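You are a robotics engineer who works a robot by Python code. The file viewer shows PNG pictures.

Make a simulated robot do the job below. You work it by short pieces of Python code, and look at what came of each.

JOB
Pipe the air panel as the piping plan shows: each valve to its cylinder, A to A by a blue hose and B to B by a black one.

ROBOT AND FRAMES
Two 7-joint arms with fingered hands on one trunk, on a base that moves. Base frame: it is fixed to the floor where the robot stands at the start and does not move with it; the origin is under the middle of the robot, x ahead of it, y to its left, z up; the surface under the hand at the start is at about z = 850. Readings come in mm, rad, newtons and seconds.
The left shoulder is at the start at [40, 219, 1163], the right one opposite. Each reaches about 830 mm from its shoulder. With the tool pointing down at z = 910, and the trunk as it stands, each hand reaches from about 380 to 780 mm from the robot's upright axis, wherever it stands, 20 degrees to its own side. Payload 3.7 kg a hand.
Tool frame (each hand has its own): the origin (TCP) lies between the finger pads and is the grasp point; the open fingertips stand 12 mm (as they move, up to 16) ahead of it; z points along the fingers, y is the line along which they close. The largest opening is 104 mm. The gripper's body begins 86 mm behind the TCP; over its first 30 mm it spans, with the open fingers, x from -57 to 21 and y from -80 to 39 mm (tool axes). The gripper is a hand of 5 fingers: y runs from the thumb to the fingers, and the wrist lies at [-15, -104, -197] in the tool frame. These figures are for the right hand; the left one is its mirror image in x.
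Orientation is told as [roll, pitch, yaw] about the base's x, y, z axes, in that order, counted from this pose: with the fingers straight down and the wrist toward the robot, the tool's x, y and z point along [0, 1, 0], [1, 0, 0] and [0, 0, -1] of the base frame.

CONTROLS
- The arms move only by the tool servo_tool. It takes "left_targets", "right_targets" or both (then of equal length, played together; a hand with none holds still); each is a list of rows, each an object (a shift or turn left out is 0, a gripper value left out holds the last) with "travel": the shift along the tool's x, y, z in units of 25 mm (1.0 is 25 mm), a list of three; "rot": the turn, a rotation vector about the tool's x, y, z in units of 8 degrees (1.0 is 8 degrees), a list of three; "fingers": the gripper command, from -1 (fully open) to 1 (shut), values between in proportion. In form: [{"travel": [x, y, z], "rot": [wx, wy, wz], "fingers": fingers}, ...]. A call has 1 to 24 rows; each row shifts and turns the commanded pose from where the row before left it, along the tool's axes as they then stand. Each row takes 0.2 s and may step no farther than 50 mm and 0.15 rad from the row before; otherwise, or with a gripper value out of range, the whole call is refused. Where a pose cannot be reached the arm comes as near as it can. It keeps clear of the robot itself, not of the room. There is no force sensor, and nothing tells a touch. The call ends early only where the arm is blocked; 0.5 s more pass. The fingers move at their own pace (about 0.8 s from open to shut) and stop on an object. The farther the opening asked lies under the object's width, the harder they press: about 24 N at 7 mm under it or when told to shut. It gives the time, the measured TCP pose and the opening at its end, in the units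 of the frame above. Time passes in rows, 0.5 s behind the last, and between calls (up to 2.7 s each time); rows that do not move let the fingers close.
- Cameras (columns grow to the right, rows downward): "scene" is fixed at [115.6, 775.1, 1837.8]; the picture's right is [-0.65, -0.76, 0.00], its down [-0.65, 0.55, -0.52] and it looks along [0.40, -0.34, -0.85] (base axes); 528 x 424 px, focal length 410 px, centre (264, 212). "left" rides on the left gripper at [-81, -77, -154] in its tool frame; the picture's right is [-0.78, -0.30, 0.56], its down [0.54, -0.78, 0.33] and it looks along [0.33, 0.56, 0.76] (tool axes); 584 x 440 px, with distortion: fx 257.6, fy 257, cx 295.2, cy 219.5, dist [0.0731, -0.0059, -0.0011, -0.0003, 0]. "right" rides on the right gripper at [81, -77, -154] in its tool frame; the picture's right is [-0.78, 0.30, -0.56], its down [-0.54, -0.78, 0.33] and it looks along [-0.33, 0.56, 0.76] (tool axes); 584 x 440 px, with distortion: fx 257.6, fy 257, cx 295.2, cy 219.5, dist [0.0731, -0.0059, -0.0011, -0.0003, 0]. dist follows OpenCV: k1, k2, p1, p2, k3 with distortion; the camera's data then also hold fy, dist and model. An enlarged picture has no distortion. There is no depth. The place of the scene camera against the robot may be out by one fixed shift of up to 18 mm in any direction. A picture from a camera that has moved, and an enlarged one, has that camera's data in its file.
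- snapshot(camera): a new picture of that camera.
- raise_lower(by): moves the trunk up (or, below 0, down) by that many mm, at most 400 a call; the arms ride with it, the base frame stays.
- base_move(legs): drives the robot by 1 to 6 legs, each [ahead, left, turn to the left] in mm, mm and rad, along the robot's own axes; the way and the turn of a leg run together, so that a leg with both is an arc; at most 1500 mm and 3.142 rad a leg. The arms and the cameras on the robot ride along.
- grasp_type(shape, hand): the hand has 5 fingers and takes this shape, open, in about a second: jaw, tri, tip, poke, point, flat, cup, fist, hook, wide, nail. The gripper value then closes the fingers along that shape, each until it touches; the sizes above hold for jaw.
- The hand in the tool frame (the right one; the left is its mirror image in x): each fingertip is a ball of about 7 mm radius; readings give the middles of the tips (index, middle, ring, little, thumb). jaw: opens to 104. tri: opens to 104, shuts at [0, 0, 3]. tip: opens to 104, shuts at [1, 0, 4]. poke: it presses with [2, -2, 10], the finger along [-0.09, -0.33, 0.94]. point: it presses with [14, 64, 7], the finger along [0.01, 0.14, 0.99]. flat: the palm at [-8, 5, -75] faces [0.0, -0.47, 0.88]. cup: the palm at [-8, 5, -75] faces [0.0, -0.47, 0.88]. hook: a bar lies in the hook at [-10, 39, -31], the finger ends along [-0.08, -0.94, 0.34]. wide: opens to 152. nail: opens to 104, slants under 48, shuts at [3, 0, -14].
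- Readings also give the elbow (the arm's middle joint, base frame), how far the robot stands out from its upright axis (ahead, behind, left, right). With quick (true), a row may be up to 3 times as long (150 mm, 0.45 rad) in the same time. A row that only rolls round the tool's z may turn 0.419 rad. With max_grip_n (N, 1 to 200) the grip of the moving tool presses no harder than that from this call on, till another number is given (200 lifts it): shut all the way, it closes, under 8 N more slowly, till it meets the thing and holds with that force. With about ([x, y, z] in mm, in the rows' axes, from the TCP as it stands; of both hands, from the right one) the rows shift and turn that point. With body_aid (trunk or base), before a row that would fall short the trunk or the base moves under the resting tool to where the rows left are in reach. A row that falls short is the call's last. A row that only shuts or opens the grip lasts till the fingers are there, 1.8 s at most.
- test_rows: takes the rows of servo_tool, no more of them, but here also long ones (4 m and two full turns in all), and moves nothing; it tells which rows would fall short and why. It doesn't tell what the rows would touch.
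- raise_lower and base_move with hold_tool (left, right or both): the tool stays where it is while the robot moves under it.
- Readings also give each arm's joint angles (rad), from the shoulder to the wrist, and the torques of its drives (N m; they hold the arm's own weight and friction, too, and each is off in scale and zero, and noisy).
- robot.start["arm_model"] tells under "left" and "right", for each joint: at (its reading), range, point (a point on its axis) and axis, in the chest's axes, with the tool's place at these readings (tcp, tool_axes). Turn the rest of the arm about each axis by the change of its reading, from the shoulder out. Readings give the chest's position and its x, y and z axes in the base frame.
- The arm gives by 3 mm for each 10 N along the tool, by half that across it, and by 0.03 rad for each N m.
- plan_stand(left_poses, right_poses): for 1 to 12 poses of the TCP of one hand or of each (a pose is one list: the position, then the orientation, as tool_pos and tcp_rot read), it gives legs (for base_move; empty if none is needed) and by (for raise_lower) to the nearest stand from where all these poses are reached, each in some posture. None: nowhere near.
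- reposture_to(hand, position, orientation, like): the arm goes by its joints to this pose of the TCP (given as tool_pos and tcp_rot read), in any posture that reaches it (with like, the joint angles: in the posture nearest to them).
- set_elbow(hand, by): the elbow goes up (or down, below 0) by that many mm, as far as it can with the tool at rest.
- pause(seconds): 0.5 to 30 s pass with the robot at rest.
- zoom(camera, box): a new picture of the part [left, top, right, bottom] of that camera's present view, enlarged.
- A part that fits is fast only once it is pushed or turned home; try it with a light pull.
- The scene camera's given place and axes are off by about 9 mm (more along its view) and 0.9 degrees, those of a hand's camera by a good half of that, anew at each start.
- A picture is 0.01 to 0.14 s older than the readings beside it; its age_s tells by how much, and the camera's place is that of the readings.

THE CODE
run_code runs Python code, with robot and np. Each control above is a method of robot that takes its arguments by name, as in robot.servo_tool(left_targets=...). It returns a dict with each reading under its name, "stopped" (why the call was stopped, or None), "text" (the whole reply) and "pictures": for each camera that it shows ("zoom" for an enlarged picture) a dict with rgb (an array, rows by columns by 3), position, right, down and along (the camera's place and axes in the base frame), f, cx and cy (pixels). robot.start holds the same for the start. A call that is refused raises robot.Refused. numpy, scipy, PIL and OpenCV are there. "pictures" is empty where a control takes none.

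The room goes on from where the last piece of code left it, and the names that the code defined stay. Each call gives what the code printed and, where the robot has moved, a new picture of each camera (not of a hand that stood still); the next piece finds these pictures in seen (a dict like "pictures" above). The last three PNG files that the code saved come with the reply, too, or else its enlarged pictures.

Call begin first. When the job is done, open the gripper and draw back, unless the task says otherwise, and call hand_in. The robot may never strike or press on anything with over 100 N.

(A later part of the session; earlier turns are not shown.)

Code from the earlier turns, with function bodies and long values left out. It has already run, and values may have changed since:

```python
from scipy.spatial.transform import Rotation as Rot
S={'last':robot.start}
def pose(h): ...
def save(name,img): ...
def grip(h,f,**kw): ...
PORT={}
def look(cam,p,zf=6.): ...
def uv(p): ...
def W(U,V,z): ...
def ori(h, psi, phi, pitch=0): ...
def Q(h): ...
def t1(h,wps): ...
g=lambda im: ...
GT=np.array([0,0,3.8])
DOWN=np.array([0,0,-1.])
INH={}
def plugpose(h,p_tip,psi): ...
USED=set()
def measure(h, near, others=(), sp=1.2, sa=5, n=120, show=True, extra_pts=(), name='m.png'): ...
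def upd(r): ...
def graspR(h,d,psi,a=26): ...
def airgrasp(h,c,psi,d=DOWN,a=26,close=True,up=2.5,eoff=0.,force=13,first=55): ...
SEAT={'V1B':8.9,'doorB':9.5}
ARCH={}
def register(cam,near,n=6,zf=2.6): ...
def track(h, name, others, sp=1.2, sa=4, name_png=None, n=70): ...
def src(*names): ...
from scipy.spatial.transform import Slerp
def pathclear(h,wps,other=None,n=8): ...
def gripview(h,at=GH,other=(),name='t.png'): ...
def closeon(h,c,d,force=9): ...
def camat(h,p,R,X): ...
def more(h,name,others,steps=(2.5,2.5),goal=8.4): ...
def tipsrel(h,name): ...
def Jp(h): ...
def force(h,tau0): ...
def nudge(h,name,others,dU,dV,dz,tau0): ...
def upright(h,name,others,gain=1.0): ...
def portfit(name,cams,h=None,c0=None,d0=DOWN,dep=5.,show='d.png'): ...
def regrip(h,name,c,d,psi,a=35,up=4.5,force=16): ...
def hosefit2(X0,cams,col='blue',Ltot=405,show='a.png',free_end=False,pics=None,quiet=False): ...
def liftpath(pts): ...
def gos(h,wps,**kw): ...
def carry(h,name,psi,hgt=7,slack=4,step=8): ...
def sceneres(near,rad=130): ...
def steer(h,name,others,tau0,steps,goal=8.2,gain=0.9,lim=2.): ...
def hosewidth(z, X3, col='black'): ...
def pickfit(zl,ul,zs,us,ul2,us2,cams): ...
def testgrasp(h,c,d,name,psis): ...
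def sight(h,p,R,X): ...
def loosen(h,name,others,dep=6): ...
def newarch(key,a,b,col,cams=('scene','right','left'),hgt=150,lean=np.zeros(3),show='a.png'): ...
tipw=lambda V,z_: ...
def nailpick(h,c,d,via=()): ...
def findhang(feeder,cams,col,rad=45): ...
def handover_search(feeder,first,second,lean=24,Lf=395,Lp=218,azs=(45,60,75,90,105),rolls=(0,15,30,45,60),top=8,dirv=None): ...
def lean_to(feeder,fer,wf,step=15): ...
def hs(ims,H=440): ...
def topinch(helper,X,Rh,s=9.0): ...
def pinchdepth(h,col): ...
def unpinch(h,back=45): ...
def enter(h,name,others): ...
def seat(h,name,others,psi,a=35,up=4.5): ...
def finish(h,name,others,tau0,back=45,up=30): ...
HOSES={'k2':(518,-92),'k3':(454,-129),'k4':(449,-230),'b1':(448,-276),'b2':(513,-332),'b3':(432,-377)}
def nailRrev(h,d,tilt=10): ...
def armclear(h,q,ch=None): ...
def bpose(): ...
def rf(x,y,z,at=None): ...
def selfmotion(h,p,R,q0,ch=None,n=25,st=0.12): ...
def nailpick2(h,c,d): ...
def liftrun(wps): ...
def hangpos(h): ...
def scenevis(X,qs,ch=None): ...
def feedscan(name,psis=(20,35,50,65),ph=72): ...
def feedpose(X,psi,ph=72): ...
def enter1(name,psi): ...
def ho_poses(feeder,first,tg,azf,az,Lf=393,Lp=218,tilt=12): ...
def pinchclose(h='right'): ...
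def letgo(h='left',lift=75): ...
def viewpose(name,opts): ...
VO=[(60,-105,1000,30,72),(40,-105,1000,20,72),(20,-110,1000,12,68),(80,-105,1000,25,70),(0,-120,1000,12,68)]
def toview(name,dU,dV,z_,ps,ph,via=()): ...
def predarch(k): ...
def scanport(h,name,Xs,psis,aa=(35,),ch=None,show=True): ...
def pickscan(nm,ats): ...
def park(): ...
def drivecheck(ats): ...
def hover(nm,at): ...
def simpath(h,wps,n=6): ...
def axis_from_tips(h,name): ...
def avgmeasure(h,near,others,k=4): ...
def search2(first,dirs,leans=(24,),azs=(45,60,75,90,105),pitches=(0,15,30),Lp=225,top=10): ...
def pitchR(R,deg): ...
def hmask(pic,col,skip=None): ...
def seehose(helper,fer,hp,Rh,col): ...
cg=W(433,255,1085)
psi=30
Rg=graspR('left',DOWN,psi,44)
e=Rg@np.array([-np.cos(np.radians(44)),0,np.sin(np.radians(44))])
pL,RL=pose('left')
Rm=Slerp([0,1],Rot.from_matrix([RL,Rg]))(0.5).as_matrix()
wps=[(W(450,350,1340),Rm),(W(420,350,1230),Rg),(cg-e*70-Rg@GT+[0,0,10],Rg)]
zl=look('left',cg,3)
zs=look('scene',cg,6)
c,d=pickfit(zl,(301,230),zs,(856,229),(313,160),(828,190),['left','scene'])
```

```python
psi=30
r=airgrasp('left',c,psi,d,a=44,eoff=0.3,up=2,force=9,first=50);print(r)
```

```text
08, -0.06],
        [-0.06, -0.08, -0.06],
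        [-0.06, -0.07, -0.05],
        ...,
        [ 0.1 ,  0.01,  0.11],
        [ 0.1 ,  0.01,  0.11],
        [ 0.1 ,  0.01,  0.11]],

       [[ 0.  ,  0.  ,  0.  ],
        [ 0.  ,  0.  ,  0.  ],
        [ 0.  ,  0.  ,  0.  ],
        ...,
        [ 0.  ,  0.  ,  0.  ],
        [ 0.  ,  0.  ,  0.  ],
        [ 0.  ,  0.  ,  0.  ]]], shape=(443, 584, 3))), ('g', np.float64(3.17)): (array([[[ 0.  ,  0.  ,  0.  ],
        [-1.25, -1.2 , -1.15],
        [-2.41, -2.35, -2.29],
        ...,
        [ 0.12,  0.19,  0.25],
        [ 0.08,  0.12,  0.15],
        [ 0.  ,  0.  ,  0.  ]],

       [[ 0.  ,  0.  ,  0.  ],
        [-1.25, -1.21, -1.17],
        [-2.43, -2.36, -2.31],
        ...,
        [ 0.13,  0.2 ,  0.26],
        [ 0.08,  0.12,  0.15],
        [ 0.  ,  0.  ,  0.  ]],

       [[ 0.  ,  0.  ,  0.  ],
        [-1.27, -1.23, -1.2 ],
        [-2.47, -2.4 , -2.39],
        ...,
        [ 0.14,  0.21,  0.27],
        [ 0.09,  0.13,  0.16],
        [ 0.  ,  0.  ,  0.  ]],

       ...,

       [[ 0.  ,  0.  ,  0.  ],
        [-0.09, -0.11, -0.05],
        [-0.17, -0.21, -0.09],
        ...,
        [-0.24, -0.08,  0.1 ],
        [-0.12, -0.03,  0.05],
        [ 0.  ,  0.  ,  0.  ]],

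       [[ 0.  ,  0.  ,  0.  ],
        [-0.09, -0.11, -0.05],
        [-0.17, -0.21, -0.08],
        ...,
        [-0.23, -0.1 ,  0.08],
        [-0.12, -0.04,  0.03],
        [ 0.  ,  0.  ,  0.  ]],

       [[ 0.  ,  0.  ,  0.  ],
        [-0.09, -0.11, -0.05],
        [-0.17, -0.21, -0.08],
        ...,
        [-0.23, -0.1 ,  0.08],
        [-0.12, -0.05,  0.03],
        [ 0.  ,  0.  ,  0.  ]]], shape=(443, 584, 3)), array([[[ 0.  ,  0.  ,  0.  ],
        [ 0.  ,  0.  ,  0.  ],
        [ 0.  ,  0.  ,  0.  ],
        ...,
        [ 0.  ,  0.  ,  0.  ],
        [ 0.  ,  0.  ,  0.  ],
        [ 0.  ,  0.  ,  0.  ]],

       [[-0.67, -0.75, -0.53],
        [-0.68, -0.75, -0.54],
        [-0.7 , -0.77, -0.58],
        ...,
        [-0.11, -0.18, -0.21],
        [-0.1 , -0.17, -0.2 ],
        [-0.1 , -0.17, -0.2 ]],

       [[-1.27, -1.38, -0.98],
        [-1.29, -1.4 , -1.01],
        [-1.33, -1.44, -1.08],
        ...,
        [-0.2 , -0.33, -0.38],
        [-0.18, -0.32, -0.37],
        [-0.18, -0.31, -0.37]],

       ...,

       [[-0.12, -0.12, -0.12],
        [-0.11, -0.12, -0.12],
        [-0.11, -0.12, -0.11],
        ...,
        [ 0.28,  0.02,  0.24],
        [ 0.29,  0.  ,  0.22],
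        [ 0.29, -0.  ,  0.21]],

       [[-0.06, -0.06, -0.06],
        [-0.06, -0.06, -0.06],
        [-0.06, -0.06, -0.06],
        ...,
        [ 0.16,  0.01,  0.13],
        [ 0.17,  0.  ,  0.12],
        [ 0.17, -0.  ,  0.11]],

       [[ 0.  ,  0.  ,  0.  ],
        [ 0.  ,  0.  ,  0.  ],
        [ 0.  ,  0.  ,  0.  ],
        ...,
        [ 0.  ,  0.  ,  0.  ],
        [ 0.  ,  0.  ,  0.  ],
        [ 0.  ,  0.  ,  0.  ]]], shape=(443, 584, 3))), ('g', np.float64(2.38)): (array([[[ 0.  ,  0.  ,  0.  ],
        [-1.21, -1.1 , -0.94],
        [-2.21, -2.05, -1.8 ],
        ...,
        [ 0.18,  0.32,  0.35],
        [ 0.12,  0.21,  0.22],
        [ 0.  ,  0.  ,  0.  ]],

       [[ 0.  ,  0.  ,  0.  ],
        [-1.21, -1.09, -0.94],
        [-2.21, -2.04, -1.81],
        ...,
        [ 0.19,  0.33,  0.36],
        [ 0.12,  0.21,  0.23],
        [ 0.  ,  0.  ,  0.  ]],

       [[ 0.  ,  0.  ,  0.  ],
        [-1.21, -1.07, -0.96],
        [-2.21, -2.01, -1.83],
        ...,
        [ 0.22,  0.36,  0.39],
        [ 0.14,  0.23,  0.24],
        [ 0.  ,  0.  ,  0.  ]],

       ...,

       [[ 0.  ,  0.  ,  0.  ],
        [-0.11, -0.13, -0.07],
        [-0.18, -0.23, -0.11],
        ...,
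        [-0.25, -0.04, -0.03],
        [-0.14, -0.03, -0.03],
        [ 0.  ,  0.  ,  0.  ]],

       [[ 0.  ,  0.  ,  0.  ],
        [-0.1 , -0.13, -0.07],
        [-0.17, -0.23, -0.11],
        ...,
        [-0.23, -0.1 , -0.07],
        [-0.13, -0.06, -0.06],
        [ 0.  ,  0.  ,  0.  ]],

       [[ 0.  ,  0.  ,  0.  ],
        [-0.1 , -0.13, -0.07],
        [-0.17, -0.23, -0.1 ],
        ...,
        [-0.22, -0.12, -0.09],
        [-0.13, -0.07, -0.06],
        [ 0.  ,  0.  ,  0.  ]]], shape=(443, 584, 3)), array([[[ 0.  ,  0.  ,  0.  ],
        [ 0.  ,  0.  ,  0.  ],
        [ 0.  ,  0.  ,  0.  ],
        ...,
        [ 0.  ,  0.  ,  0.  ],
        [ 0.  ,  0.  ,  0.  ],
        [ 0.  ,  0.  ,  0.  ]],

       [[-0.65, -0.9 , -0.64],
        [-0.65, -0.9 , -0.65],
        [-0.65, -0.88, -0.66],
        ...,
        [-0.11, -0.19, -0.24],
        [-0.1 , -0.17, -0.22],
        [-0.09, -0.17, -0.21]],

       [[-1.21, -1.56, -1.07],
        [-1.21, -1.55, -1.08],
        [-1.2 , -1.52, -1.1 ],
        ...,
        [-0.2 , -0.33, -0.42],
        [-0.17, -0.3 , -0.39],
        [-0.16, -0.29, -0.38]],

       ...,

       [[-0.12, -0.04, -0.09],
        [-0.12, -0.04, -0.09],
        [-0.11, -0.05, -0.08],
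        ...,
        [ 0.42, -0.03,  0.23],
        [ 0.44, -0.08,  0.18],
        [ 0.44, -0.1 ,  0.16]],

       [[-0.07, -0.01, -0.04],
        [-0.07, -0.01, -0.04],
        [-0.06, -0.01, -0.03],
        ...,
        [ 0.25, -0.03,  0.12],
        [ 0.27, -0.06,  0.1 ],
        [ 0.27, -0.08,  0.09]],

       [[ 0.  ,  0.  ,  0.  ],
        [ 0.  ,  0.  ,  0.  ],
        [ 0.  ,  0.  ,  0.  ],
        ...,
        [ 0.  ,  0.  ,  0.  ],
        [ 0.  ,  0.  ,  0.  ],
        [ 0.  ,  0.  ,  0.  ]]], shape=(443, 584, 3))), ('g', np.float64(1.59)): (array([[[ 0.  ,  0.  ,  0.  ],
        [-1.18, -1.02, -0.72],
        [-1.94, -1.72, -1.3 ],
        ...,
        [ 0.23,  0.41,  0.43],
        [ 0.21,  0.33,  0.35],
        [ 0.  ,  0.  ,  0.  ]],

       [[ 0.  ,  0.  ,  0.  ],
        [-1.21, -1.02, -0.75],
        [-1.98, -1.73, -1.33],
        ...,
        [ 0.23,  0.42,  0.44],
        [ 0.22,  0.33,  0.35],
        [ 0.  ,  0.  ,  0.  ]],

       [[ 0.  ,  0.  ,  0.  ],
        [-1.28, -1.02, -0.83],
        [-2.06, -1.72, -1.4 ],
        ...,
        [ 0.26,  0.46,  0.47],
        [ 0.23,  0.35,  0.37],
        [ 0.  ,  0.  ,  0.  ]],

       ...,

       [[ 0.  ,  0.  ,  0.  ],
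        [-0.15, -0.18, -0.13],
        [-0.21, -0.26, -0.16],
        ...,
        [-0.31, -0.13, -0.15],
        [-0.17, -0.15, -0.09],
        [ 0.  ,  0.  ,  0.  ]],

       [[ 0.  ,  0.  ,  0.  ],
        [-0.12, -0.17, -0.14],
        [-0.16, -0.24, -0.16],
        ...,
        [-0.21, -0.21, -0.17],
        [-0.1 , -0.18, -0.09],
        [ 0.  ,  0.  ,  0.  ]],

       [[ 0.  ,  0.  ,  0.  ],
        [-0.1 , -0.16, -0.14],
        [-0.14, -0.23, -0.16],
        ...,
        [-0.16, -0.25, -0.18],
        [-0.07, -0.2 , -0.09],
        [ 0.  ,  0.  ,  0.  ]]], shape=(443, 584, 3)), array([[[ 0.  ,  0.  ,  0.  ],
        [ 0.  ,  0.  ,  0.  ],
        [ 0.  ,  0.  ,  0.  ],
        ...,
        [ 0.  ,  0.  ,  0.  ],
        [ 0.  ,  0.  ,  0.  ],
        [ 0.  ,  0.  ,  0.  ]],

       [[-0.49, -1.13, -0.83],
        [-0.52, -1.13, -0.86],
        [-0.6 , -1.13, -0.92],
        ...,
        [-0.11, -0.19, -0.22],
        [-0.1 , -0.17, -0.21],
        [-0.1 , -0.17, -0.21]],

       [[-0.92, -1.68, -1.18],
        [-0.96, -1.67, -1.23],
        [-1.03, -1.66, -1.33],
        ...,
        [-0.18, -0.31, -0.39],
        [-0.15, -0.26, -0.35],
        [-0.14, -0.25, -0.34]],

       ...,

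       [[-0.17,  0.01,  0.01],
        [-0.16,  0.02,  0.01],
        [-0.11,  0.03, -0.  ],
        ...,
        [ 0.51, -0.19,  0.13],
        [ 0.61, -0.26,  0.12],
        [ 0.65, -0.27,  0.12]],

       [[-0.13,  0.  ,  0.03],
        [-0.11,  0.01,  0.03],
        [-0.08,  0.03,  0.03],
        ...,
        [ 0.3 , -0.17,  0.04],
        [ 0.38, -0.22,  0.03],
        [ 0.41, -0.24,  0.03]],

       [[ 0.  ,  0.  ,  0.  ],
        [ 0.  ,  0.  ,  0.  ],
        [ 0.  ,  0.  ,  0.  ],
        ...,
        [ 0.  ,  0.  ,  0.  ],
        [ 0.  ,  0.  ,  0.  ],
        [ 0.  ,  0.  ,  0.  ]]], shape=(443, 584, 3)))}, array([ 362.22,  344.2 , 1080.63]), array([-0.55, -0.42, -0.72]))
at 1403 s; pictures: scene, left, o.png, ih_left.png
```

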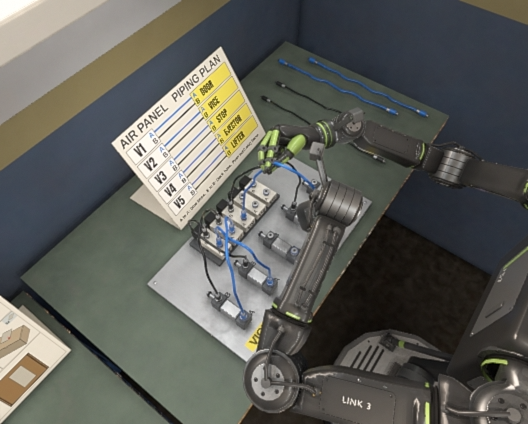

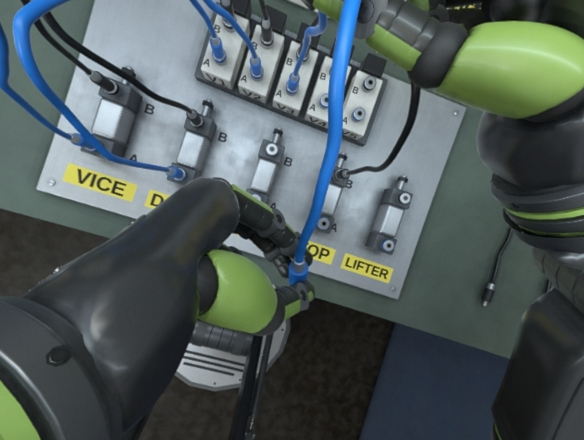

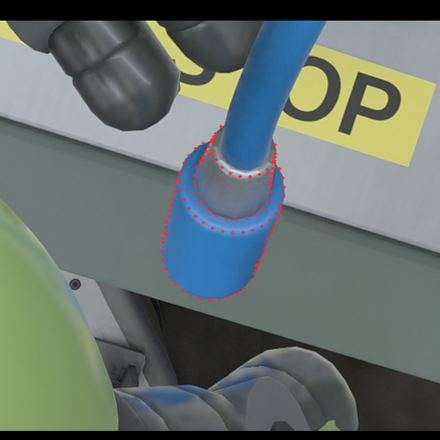

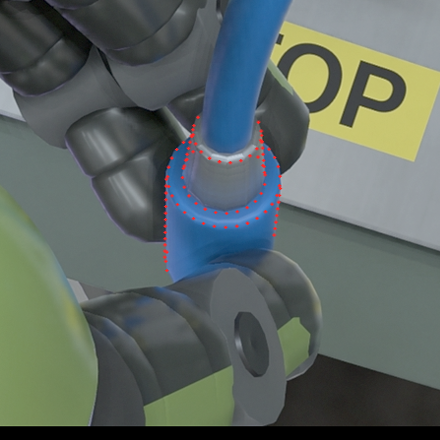

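```python
r=None
print(INH['left'],S['last']['left_grip_width'],S['last']['left_fingertips'])
unpinch('right')
w=plugpose('left',PORT['stopA']+[0,0,8],psi)
pL,RL=pose('left');Rm=Slerp([0,1],Rot.from_matrix([RL,w[1]]))(0.6).as_matrix()
wps=[(W(450,225,1020),Rm),(w[0]+[0,0,25],w[1]),w]
print(t1('left',wps),pathclear('left',wps),simpath('left',wps))
print(VO)
```

```text
(array([ 0.74, -1.92,  3.84]), array([ 0.62, -0.08,  0.78])) 6.5 [[-7.7, 7.6, 4.0], [7.8, 7.4, 4.1], [25.4, -4.5, -66.0], [36.8, -5.7, -69.7], [0.0, -14.1, 2.3]]
right at [ 502.6  378.1 1177.4] err [ 0.6  0.9 -0.2] [0. 0. 0.] w 29.8
every row is in reach [(96, 81), (95, 50), (107, 49)] [(0.36, 134, 131, [325, 585, 1130]), (0.4, 114, 91, [323, 554, 1105]), (0.46, 111, 90, [318, 553, 1094])]
[(60, -105, 1000, 30, 72), (40, -105, 1000, 20, 72), (20, -110, 1000, 12, 68), (80, -105, 1000, 25, 70), (0, -120, 1000, 12, 68)]
at 1405 s; pictures: scene, right
```

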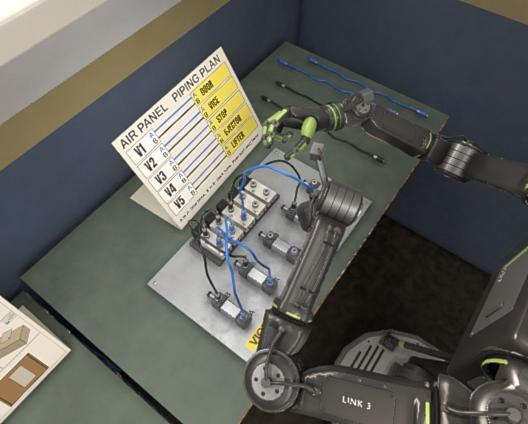

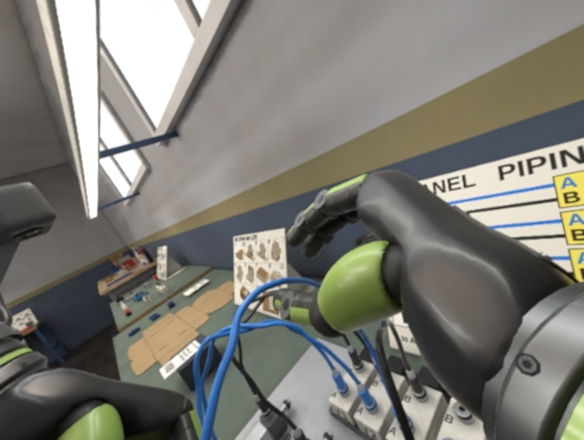

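```python
gos('left',wps,step=18)
viewpose('stopA',VO+[(25,-115,1000,14,68),(-10,-120,1000,5,68)])
pR,RR=pose('right');print(uv(pR))
```

```text
left at [420.7 308.9 934.5] err [-1.47  1.03  0.78] [-0.05 -0.04  0.13] w 5.1
(60, -105, 1000, 30, 72) [264. 311.] 337 (25, 80, 106) True 0.56
(40, -105, 1000, 20, 72) [268. 313.] 331 (25, 84, 98) True 0.79
(20, -110, 1000, 12, 68) [262. 306.] 331 (25, 95, 98) True 0.95
(80, -105, 1000, 25, 70) [246. 332.] 337 (25, 80, 115) True 0.63
(0, -120, 1000, 12, 68) [265. 289.] 340 (25, 114, 101) True 0.89
(25, -115, 1000, 14, 68) [259. 305.] 335 (25, 98, 103) True 0.89
(-10, -120, 1000, 5, 68) [263. 292.] 340 (25, 119, 98) True 0.78
[ 576.25  251.74 1177.3 ]
at 1408 s; pictures: scene, left
```

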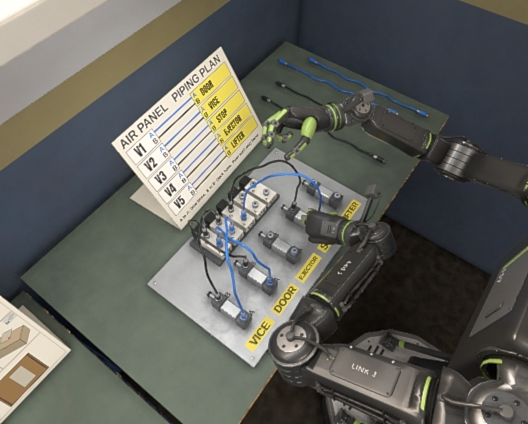

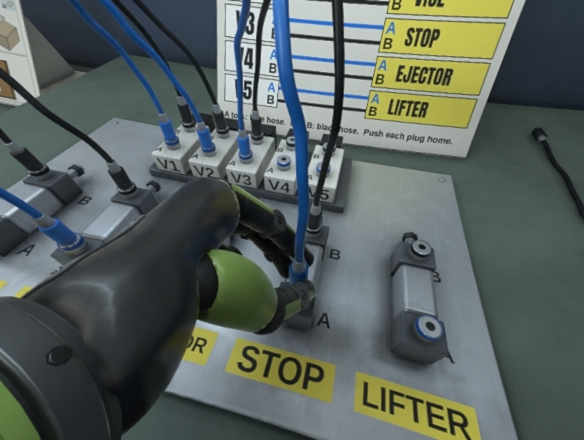

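```python
toview('stopA',20,-110,1000,12,68,via=[(W(550,130,1160),ori('right',12,80))])
c,d,p,R=measure('left',PORT['stopA'],['right'])
print(S['last']['left_fingertips'])
```

```text
[(110, 48), (98, 79)]
right at [ 464.3  207.6 1000. ] err [-0.09 -2.49  0.  ] [ 0.12 -0.14  0.22] w 29.8
right elbow [ 148. -174. 1055.]
 reg left [ 0.   -0.16 -0.53] ['pstopA', 'lstop1', 'pstopB', 'liftA', 'llift0'] res 0.4
 reg right [ 0.4   0.18 -1.09] ['stopA', 'pstopA', 'lstop1', 'lstop0', 'pstopB', 'llift0'] res 2.0
left in hand [-0.33 -2.27  2.48] [ 0.58 -0.07  0.81] [0.47, 0.44] w 5.5 | tip-port [ 1.02 -1.65  9.82] tilt [ 1.7 -1.9]
[[-7.3, 7.7, 3.9], [7.8, 7.4, 4.1], [25.4, -4.5, -66.0], [36.8, -5.7, -69.7], [-1.4, -14.8, 2.9]]
at 1411 s; pictures: scene, right, m.png
```

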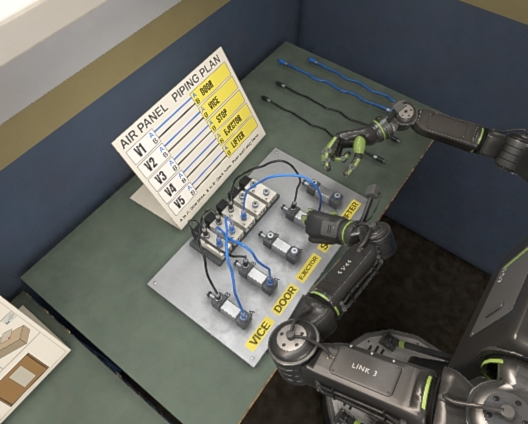

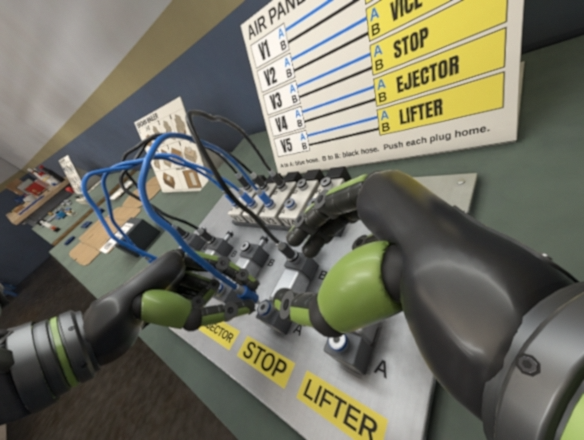

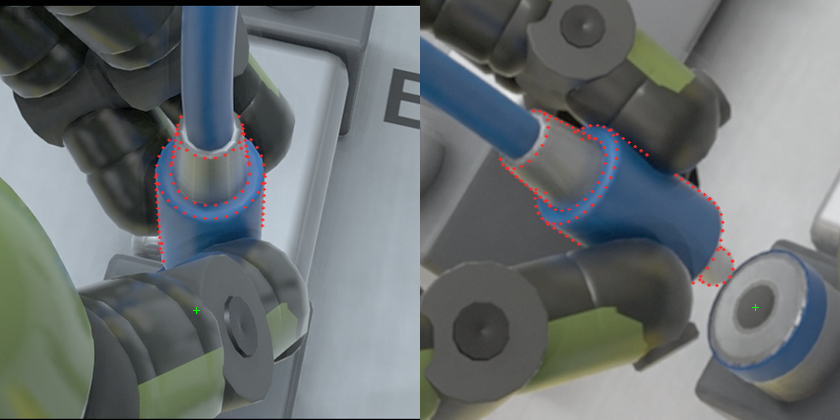

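```python
t=enter('left','stopA',['right'])
```

```text
reg left [ 0.   -0.16 -0.53] ['pstopA', 'lstop1', 'pstopB', 'liftA', 'llift0'] res 0.4
 reg right [ 0.4   0.17 -1.09] ['stopA', 'pstopA', 'lstop1', 'lstop0', 'pstopB', 'llift0'] res 2.0
left in hand [-0.32 -2.25  2.49] [ 0.58 -0.07  0.81] [0.46, 0.46] w 5.5 | tip-port [ 1.03 -1.64  9.81] tilt [ 1.6 -1.9]
 reg left [ 0.35  1.74 -0.42] ['pstopA', 'lstop1', 'pstopB', 'liftA', 'llift0'] res 1.0
 reg right [-0.72 -2.44  0.07] ['stopA', 'pstopA', 'lstop1', 'lstop0', 'pstopB', 'llift0'] res 2.4
left in hand [-0.33 -2.44  2.24] [ 0.59 -0.07  0.81] [0.48, 0.42] w 5.5 | tip-port [-0.43  0.22  3.36] tilt [0.2 0.2]
 centred [ 0.28 -0.22  1.66] 1
cmd -4.3 [ 0.21  0.05 -2.83] [11.76, -0.9, 4.17, 1.47] 5.6
first step: not clearly in
at 1413 s; pictures: scene, left, m.png, _s.png, t.png
```

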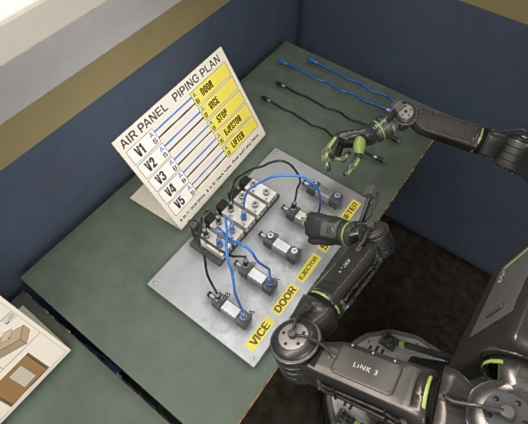

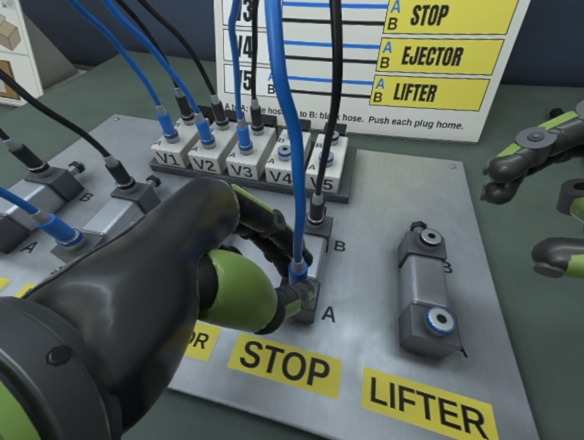

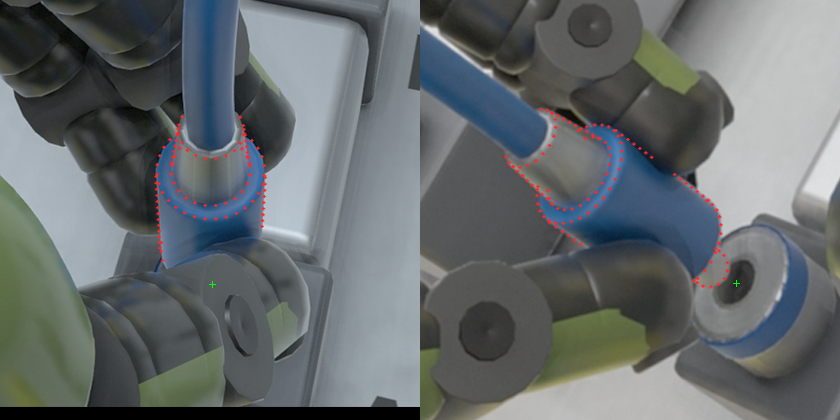

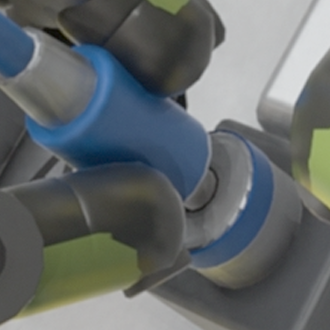

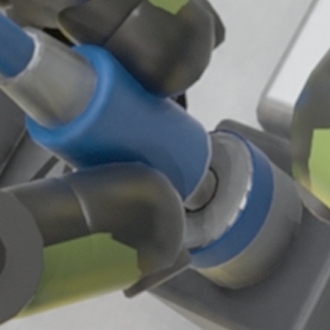

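```python
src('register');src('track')
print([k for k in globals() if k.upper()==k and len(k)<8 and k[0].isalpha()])
```

```text
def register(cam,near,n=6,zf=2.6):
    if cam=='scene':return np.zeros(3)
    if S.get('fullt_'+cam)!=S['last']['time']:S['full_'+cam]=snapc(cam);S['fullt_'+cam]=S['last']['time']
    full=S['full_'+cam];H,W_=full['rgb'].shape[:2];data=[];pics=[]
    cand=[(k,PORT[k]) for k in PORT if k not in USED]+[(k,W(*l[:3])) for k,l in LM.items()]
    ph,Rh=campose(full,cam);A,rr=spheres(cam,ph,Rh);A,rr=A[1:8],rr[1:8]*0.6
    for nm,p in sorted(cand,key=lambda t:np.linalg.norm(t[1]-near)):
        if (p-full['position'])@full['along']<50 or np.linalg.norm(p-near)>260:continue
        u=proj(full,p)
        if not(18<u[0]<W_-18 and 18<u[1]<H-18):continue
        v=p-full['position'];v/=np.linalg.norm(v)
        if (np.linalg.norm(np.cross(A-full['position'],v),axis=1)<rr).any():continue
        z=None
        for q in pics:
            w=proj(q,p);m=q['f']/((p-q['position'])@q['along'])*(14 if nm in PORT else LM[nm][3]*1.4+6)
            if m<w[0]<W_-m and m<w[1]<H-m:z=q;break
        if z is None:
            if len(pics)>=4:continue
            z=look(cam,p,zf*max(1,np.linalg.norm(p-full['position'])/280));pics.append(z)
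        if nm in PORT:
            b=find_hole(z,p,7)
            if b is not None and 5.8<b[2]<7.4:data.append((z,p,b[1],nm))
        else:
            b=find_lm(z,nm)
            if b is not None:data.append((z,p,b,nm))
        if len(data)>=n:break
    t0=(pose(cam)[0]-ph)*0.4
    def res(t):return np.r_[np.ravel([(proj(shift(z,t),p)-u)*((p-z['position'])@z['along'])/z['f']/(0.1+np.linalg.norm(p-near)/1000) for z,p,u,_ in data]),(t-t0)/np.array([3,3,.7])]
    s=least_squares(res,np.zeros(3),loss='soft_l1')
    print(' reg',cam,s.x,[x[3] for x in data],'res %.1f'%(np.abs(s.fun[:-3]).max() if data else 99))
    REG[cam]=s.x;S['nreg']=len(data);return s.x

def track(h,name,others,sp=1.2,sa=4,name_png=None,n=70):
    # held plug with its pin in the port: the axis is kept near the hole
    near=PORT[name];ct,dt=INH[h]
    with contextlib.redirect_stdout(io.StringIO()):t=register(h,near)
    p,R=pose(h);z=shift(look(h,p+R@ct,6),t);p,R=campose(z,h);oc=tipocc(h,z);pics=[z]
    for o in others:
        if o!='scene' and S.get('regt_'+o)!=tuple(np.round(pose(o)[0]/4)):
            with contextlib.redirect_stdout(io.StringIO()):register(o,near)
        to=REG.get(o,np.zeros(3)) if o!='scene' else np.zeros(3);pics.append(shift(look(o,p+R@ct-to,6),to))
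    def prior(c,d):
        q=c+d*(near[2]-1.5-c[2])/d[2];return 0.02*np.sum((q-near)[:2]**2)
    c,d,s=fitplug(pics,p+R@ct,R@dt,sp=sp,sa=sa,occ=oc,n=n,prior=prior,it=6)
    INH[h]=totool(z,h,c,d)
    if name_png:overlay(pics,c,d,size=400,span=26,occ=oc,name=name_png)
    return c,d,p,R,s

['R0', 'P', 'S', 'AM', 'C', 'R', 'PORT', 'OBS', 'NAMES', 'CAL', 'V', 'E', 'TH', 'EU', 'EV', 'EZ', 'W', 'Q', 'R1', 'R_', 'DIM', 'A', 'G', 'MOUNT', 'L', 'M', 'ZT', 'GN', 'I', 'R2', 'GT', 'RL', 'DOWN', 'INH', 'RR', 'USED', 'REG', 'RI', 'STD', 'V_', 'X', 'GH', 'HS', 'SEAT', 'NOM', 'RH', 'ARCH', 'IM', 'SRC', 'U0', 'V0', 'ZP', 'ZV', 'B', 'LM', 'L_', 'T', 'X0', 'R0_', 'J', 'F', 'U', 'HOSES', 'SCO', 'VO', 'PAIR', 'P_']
at 1413 s; pictures: none, as the robot has not moved
```

```python
print(USED)
USED.add('stopA') if isinstance(USED,set) else USED.append('stopA')
t=register('right',PORT['stopA'],n=8)
c,d,p,R,s=track('left','stopA',['right'],name_png='m.png');print(uv(c+20.5*d-PORT['stopA']),np.degrees(uv(d)[:2]),s)
```

```text
{'V1A', 'V3B', 'stopB', 'stopA', 'doorB', 'viceB', 'V2B', 'doorA', 'V1B', 'V3A', 'viceA', 'V2A'}
 reg right [-0.76 -1.93 -0.96] ['pstopA', 'lstop1', 'lstop0', 'pstopB', 'llift0', 'pejB', 'ejB', 'pdoorB'] res 1.3
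[-0.01  0.01 -2.87] [-0.1  -0.18] [0.47, 0.41]
at 1413 s; pictures: m.png
```

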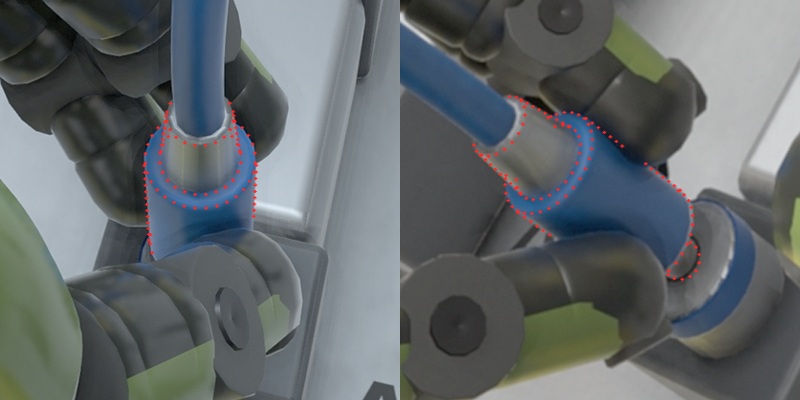

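```python
dep=seat('left','stopA',['right'],psi)
```

```text
[-0. -0.] 3 defl 4.4 depth 4.3 tilt [ 0.3 -1.6] a 34 mid 10.8 [0.45, 0.38] 5.6 F [ 1. -1. -2.]
[ 0. -0.] 2.5 defl 4.5 depth 5.1 tilt [ 0.6 -2.9] a 33 mid 9.1 [0.46, 0.39] 5.9 F [-2.  3. -3.]
stopA depth 4.1 tilt [ 0.2 -3.7] [0.45, 0.37]
off [ 0.2 -0.1 -0.3]
index [11.1 -0.4 25.4] r 11.1
middle [ 5.5 12.4 16.3] r 13.6
ring [-34.2  51.4  63. ] r 61.7
little [-42.2  61.6  59.4] r 74.7
thumb [-10.3  -2.4  21.1] r 10.6
[-0.  -1.2] 3.5 defl 2.6 depth 4.3 tilt [-2.  -3.7] a 33 mid 14.3 [0.45, 0.33] 4.5 F [ 1. -3. -6.]
[-0.4 -0.8] 3.5 defl 4.9 depth 4.1 tilt [-2.9 -3.1] a 34 mid 14.1 [0.45, 0.25] 3.3 F [  1.  -5. -11.]
[-0.6 -0.7] 3 defl 6.1 depth 5.2 tilt [-3.2 -3.4] a 34 mid 12.9 [0.45, 0.28] 4.0 F [ -2.  -1. -12.]
[-0.7 -0.7] 2.5 defl 5.0 depth 9.0 tilt [-2. -3.] a 34 mid 9.2 [0.44, 0.23] 4.1 F [ -2.  -3. -11.]
at 1426 s; pictures: scene, left, d.png, m.png
```

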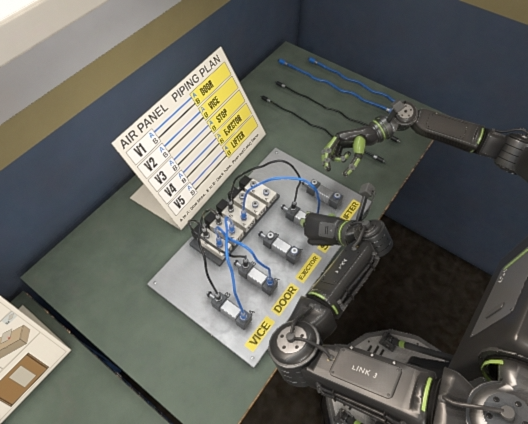

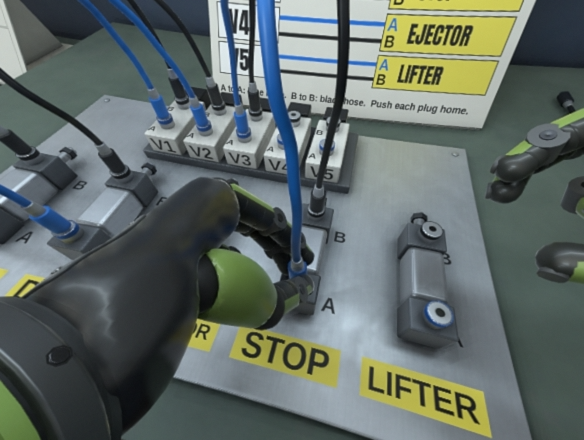

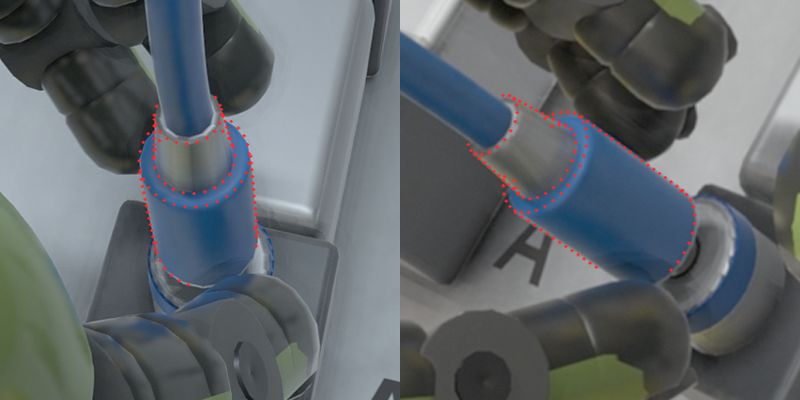

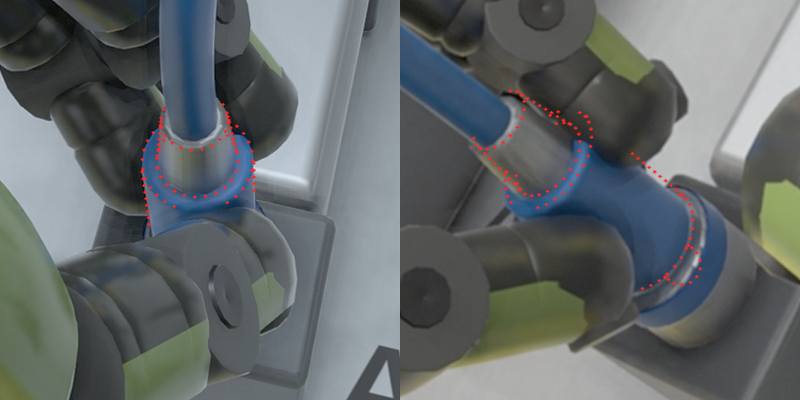

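```python
finish('left','stopA',['right'],S['tau0'])
print(SEAT)
```

```text
(0, 0, 2.5) defl 7.2 depth 8.7 tilt [-1.3 -3.8] a 33 c [1.1 0.6 5.6] [0.46, 0.2] 4.1 F [ -2.  -3. -16.]
(0, 0, 2) defl 8.9 depth 9.1 tilt [-0.4 -2.7] a 33 c [1.2 0.5 5.5] [0.41, 0.24] 4.2 F [  0.  -6. -19.]
(0, 0, np.float64(-14.399999999999977)) defl -2.3 depth 9.3 tilt [ 0.5 -3.1] a 32 c [3.  0.8 7. ] [0.45, 0.22] 4.1 F [-2. -2.  5.]
stopA depth 9.4 tilt [ 1.9 -0. ] [0.43, 0.41]
{'V1B': 8.9, 'doorB': 9.5, 'V1A': 8.9, 'doorA': 9.4, 'V2B': np.float64(8.9), 'viceB': np.float64(9.0), 'V2A': np.float64(9.1), 'viceA': np.float64(8.8), 'V3B': np.float64(8.6), 'stopB': np.float64(9.2), 'V3A': np.float64(9.6), 'stopA': np.float64(9.4)}
at 1433 s; pictures: scene, left, m.png, d.png
```

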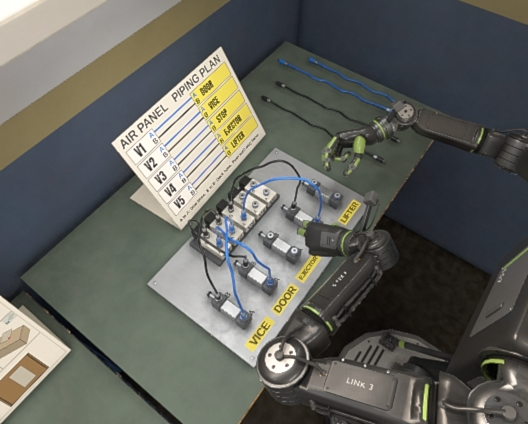

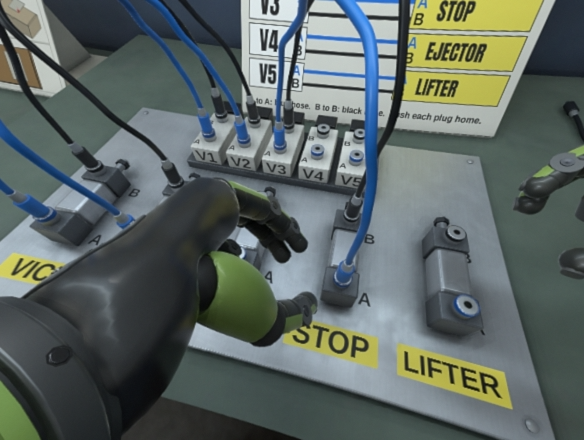

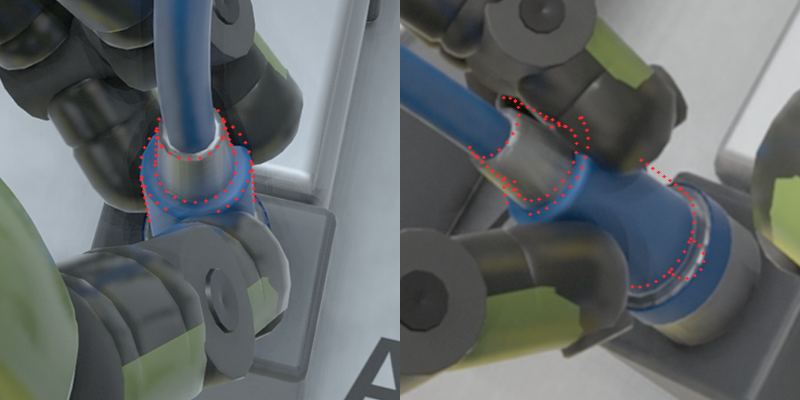

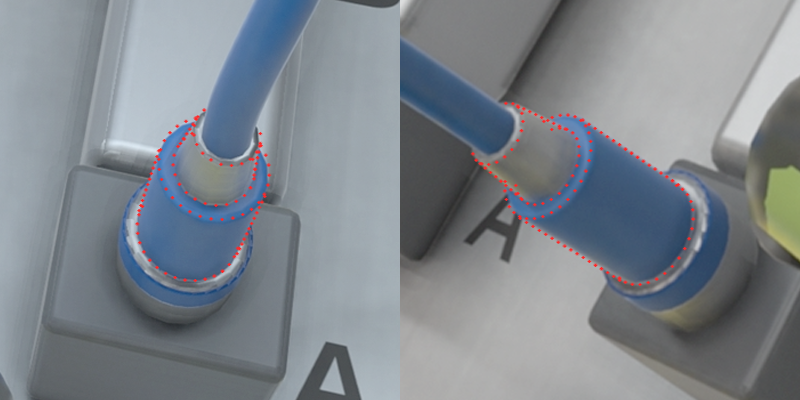

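```python
newarch('3A','V3A','stopA','blue',hgt=150)
print([uv(x).round().astype(int).tolist() for x in ARCH['3A']])
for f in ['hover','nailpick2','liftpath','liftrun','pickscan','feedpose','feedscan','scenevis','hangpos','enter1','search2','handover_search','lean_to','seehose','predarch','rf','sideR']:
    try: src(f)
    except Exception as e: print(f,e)
print({k:[uv(np.array(x)).round() if np.ndim(x)==1 and len(x)==3 else x for x in v] for k,v in HOSES.items()})
```

```text
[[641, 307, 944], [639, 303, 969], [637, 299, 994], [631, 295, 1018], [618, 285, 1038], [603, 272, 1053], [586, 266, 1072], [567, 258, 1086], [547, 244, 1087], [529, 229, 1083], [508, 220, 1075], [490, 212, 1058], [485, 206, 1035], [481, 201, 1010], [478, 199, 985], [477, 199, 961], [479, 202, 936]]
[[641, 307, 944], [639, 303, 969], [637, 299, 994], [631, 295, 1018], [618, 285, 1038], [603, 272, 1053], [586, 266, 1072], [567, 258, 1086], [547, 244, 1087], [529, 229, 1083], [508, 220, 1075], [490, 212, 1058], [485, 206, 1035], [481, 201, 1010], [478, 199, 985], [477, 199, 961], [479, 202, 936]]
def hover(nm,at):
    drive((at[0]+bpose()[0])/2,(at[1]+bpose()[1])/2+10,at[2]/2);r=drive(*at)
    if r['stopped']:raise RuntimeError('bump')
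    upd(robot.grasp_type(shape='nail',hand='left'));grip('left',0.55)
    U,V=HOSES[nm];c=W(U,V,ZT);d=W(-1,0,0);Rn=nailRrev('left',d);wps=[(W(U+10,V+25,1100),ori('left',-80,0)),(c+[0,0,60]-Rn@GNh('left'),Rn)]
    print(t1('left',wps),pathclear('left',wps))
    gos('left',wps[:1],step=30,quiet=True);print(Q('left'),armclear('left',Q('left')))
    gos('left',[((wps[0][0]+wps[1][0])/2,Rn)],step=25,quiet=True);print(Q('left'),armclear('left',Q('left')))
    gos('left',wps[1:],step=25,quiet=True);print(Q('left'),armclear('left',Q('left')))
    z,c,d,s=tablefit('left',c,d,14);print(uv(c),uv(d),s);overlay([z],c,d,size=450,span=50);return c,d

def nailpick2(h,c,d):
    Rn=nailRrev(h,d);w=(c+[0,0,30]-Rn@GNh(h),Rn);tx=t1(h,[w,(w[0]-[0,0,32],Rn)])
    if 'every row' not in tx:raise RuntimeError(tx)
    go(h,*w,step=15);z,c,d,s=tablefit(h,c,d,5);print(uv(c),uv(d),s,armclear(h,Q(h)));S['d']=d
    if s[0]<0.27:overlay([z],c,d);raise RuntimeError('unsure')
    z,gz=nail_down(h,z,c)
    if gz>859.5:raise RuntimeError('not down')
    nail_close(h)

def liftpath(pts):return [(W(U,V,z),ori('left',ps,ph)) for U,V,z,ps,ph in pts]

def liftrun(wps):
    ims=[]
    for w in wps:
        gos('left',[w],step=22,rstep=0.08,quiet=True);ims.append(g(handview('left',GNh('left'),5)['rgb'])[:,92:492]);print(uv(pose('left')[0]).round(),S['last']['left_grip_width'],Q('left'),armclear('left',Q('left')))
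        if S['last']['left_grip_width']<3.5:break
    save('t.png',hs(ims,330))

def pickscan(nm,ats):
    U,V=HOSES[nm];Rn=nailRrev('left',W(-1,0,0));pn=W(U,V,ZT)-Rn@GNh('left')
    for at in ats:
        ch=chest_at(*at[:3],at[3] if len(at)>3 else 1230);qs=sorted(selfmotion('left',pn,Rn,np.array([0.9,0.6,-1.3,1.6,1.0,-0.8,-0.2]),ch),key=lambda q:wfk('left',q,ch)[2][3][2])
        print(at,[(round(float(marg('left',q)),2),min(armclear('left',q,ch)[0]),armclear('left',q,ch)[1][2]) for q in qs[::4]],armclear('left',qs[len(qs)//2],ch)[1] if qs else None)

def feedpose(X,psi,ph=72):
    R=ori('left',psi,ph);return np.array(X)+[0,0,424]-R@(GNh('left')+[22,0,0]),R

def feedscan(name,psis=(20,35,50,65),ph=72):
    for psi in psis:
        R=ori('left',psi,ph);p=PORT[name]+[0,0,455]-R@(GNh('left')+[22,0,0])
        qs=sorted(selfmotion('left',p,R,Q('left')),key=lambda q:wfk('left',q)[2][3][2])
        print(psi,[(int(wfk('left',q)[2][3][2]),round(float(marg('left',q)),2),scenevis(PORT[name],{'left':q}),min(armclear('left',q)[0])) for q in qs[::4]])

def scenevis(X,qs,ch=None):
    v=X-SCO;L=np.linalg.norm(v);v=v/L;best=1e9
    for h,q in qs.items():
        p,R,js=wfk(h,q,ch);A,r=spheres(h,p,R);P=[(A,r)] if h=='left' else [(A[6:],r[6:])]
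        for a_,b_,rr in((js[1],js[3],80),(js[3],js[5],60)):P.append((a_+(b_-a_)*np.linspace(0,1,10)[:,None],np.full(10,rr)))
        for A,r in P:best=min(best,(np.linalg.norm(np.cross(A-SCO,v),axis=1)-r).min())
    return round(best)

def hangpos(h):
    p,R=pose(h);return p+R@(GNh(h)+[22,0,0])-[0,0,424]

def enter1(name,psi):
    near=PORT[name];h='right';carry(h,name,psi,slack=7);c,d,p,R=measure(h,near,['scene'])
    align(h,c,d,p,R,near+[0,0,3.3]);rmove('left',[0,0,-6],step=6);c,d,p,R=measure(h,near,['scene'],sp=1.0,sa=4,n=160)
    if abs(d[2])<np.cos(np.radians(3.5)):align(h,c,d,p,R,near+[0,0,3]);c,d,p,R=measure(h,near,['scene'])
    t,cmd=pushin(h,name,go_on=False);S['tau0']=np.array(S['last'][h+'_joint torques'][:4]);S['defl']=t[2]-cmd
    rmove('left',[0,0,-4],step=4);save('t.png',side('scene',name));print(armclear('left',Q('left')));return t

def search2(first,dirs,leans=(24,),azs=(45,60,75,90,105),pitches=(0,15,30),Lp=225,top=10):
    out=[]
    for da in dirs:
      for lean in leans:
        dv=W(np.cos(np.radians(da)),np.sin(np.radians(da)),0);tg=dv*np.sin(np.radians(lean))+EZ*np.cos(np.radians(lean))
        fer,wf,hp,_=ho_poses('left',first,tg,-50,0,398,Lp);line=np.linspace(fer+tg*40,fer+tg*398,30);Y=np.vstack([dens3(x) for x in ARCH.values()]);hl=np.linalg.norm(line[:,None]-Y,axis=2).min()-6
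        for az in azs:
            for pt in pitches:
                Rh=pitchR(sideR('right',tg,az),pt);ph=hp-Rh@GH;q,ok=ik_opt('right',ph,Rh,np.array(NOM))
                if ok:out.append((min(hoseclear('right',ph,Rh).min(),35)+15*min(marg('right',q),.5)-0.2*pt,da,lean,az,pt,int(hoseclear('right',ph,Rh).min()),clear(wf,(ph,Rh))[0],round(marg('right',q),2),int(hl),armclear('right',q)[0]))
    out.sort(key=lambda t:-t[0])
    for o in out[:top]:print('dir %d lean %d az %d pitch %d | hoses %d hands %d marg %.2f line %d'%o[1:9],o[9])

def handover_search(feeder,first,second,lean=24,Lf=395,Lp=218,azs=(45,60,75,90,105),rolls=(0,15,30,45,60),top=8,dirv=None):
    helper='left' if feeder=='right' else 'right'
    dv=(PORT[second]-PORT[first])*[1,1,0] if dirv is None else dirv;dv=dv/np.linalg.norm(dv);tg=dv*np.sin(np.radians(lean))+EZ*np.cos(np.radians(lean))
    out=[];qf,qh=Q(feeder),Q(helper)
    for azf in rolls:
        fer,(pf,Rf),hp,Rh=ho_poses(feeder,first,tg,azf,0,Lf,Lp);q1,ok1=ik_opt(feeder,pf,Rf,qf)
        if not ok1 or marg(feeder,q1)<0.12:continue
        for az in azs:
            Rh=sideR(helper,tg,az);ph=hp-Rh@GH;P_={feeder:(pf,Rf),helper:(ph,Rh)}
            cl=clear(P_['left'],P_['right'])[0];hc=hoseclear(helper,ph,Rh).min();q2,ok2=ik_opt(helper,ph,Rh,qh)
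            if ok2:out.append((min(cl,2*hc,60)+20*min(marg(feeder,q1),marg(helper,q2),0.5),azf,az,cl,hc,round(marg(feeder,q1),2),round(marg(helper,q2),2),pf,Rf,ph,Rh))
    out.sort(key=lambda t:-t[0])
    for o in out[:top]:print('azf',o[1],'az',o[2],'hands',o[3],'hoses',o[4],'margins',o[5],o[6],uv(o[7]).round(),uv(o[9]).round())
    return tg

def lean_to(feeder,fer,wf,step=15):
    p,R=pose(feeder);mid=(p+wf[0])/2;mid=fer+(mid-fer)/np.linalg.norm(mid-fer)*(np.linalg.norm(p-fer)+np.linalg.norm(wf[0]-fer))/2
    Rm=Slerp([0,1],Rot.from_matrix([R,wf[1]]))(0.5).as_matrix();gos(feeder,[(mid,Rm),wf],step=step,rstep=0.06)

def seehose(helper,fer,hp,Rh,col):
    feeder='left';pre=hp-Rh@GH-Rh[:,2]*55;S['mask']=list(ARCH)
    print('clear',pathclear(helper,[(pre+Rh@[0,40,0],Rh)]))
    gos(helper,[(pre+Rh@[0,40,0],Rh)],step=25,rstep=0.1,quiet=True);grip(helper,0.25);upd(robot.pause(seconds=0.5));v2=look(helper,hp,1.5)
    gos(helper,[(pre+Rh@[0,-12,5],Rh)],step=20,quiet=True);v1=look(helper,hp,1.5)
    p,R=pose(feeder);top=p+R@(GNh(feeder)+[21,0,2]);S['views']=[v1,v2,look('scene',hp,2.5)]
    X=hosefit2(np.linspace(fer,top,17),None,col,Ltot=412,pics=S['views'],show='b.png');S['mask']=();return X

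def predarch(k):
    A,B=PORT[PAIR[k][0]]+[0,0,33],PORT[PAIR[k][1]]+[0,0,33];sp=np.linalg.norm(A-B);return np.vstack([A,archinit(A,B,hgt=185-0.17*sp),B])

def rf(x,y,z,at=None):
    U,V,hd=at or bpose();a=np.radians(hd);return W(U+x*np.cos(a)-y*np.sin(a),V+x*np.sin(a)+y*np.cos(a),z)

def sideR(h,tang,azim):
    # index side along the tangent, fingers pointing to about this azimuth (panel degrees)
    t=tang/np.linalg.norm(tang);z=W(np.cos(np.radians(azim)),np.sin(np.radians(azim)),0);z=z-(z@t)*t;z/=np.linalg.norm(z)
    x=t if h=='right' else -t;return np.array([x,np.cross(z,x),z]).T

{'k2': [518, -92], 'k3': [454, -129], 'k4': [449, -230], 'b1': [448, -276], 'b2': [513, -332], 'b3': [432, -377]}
at 1433 s; pictures: a.png
```

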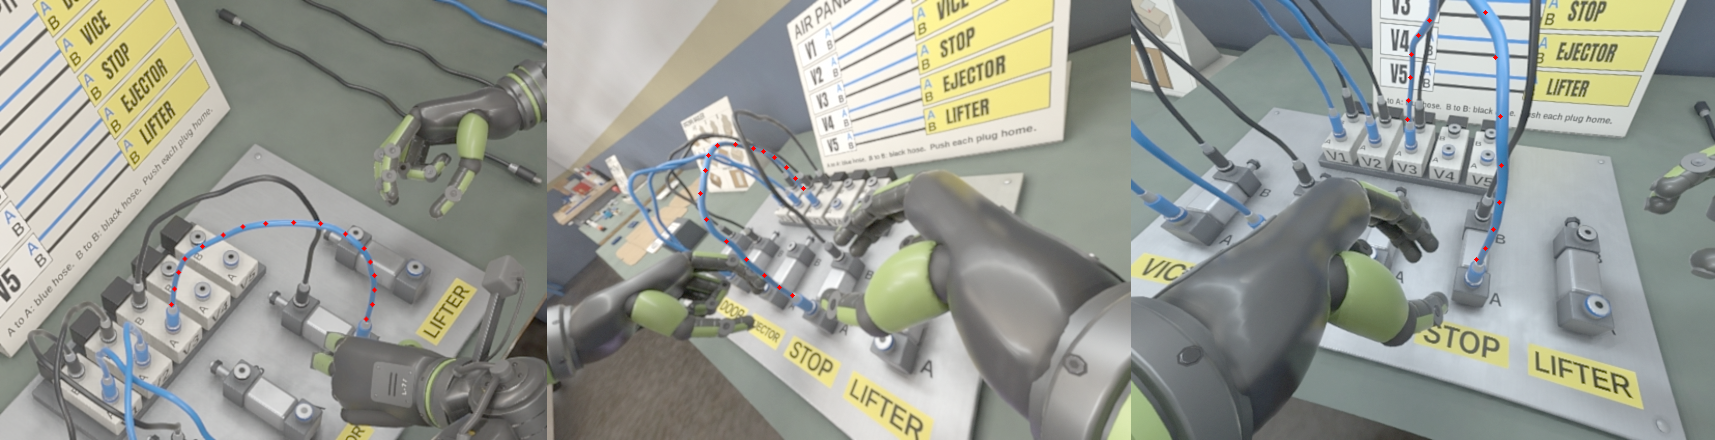

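```python
pL,RL=pose('left');w=[(pL+W(-40,15,40),RL)];print(uv(pL),pathclear('left',w));gos('left',w,step=20)
park()
pickscan('k3',[(25,155,-35),(25,110,-45),(25,110,-35),(10,110,-40),(35,100,-45)])
```

```text
[454.03 240.92 950.6 ] [(131, 28)]
left at [342.8 345.1 990.3] err [ 0.82 -0.36  0.3 ] [0. 0. 0.] w 30.4
[(153, 90), (168, 204)]
[(143, 68), (145, 161)]
left relax [ 1.66  0.84 -0.86  1.65  1.64 -1.67  0.4 ] -> [ 1.98  0.94 -1.34  1.66  1.84 -1.43  0.36] aim [ 2.05  0.96 -1.43  1.65  1.89 -1.39  0.33] dz 61
[ 1.06  0.81 -0.08  1.99  1.53 -1.68  1.17] [538.0, 294.0, 536.0, 526.0]
(25, 155, -35) [(0.27, 111, 948), (0.15, 129, 951), (0.59, 46, 971), (0.74, 11, 1010), (0.84, -10, 1058), (0.86, -11, 1112), (0.64, 23, 1165), (0.36, 67, 1214), (0.15, 100, 1248)] [452, 267, 1071]
(25, 110, -45) [(0.39, 120, 924), (0.52, 97, 927), (0.65, 72, 936), (0.67, 23, 969), (0.67, -10, 1015), (0.67, -33, 1063), (0.67, -28, 1109), (0.67, 2, 1154), (0.45, 46, 1198), (0.2, 88, 1237)] [466, 268, 1051]
(25, 110, -35) [(0.33, 120, 934), (0.2, 138, 938), (0.62, 65, 952), (0.81, 23, 988), (0.82, -4, 1035), (0.82, -20, 1086), (0.8, 0, 1139), (0.51, 41, 1189), (0.27, 81, 1231)] [449, 268, 1061]
(10, 110, -40) [(0.37, 124, 932), (0.24, 141, 935), (0.11, 155, 943), (0.78, 36, 975), (0.78, 4, 1020), (0.78, -15, 1069), (0.78, -10, 1118), (0.67, 22, 1166), (0.38, 63, 1210), (0.17, 95, 1245)] [444, 268, 1057]
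(35, 100, -45) [(0.4, 117, 920), (0.54, 94, 924), (0.61, 67, 934), (0.61, 18, 968), (0.61, -16, 1014), (0.61, -40, 1062), (0.61, -32, 1108), (0.61, -2, 1152), (0.46, 42, 1196), (0.2, 86, 1236)] [474, 267, 1050]
at 1444 s; pictures: scene, right, left
```

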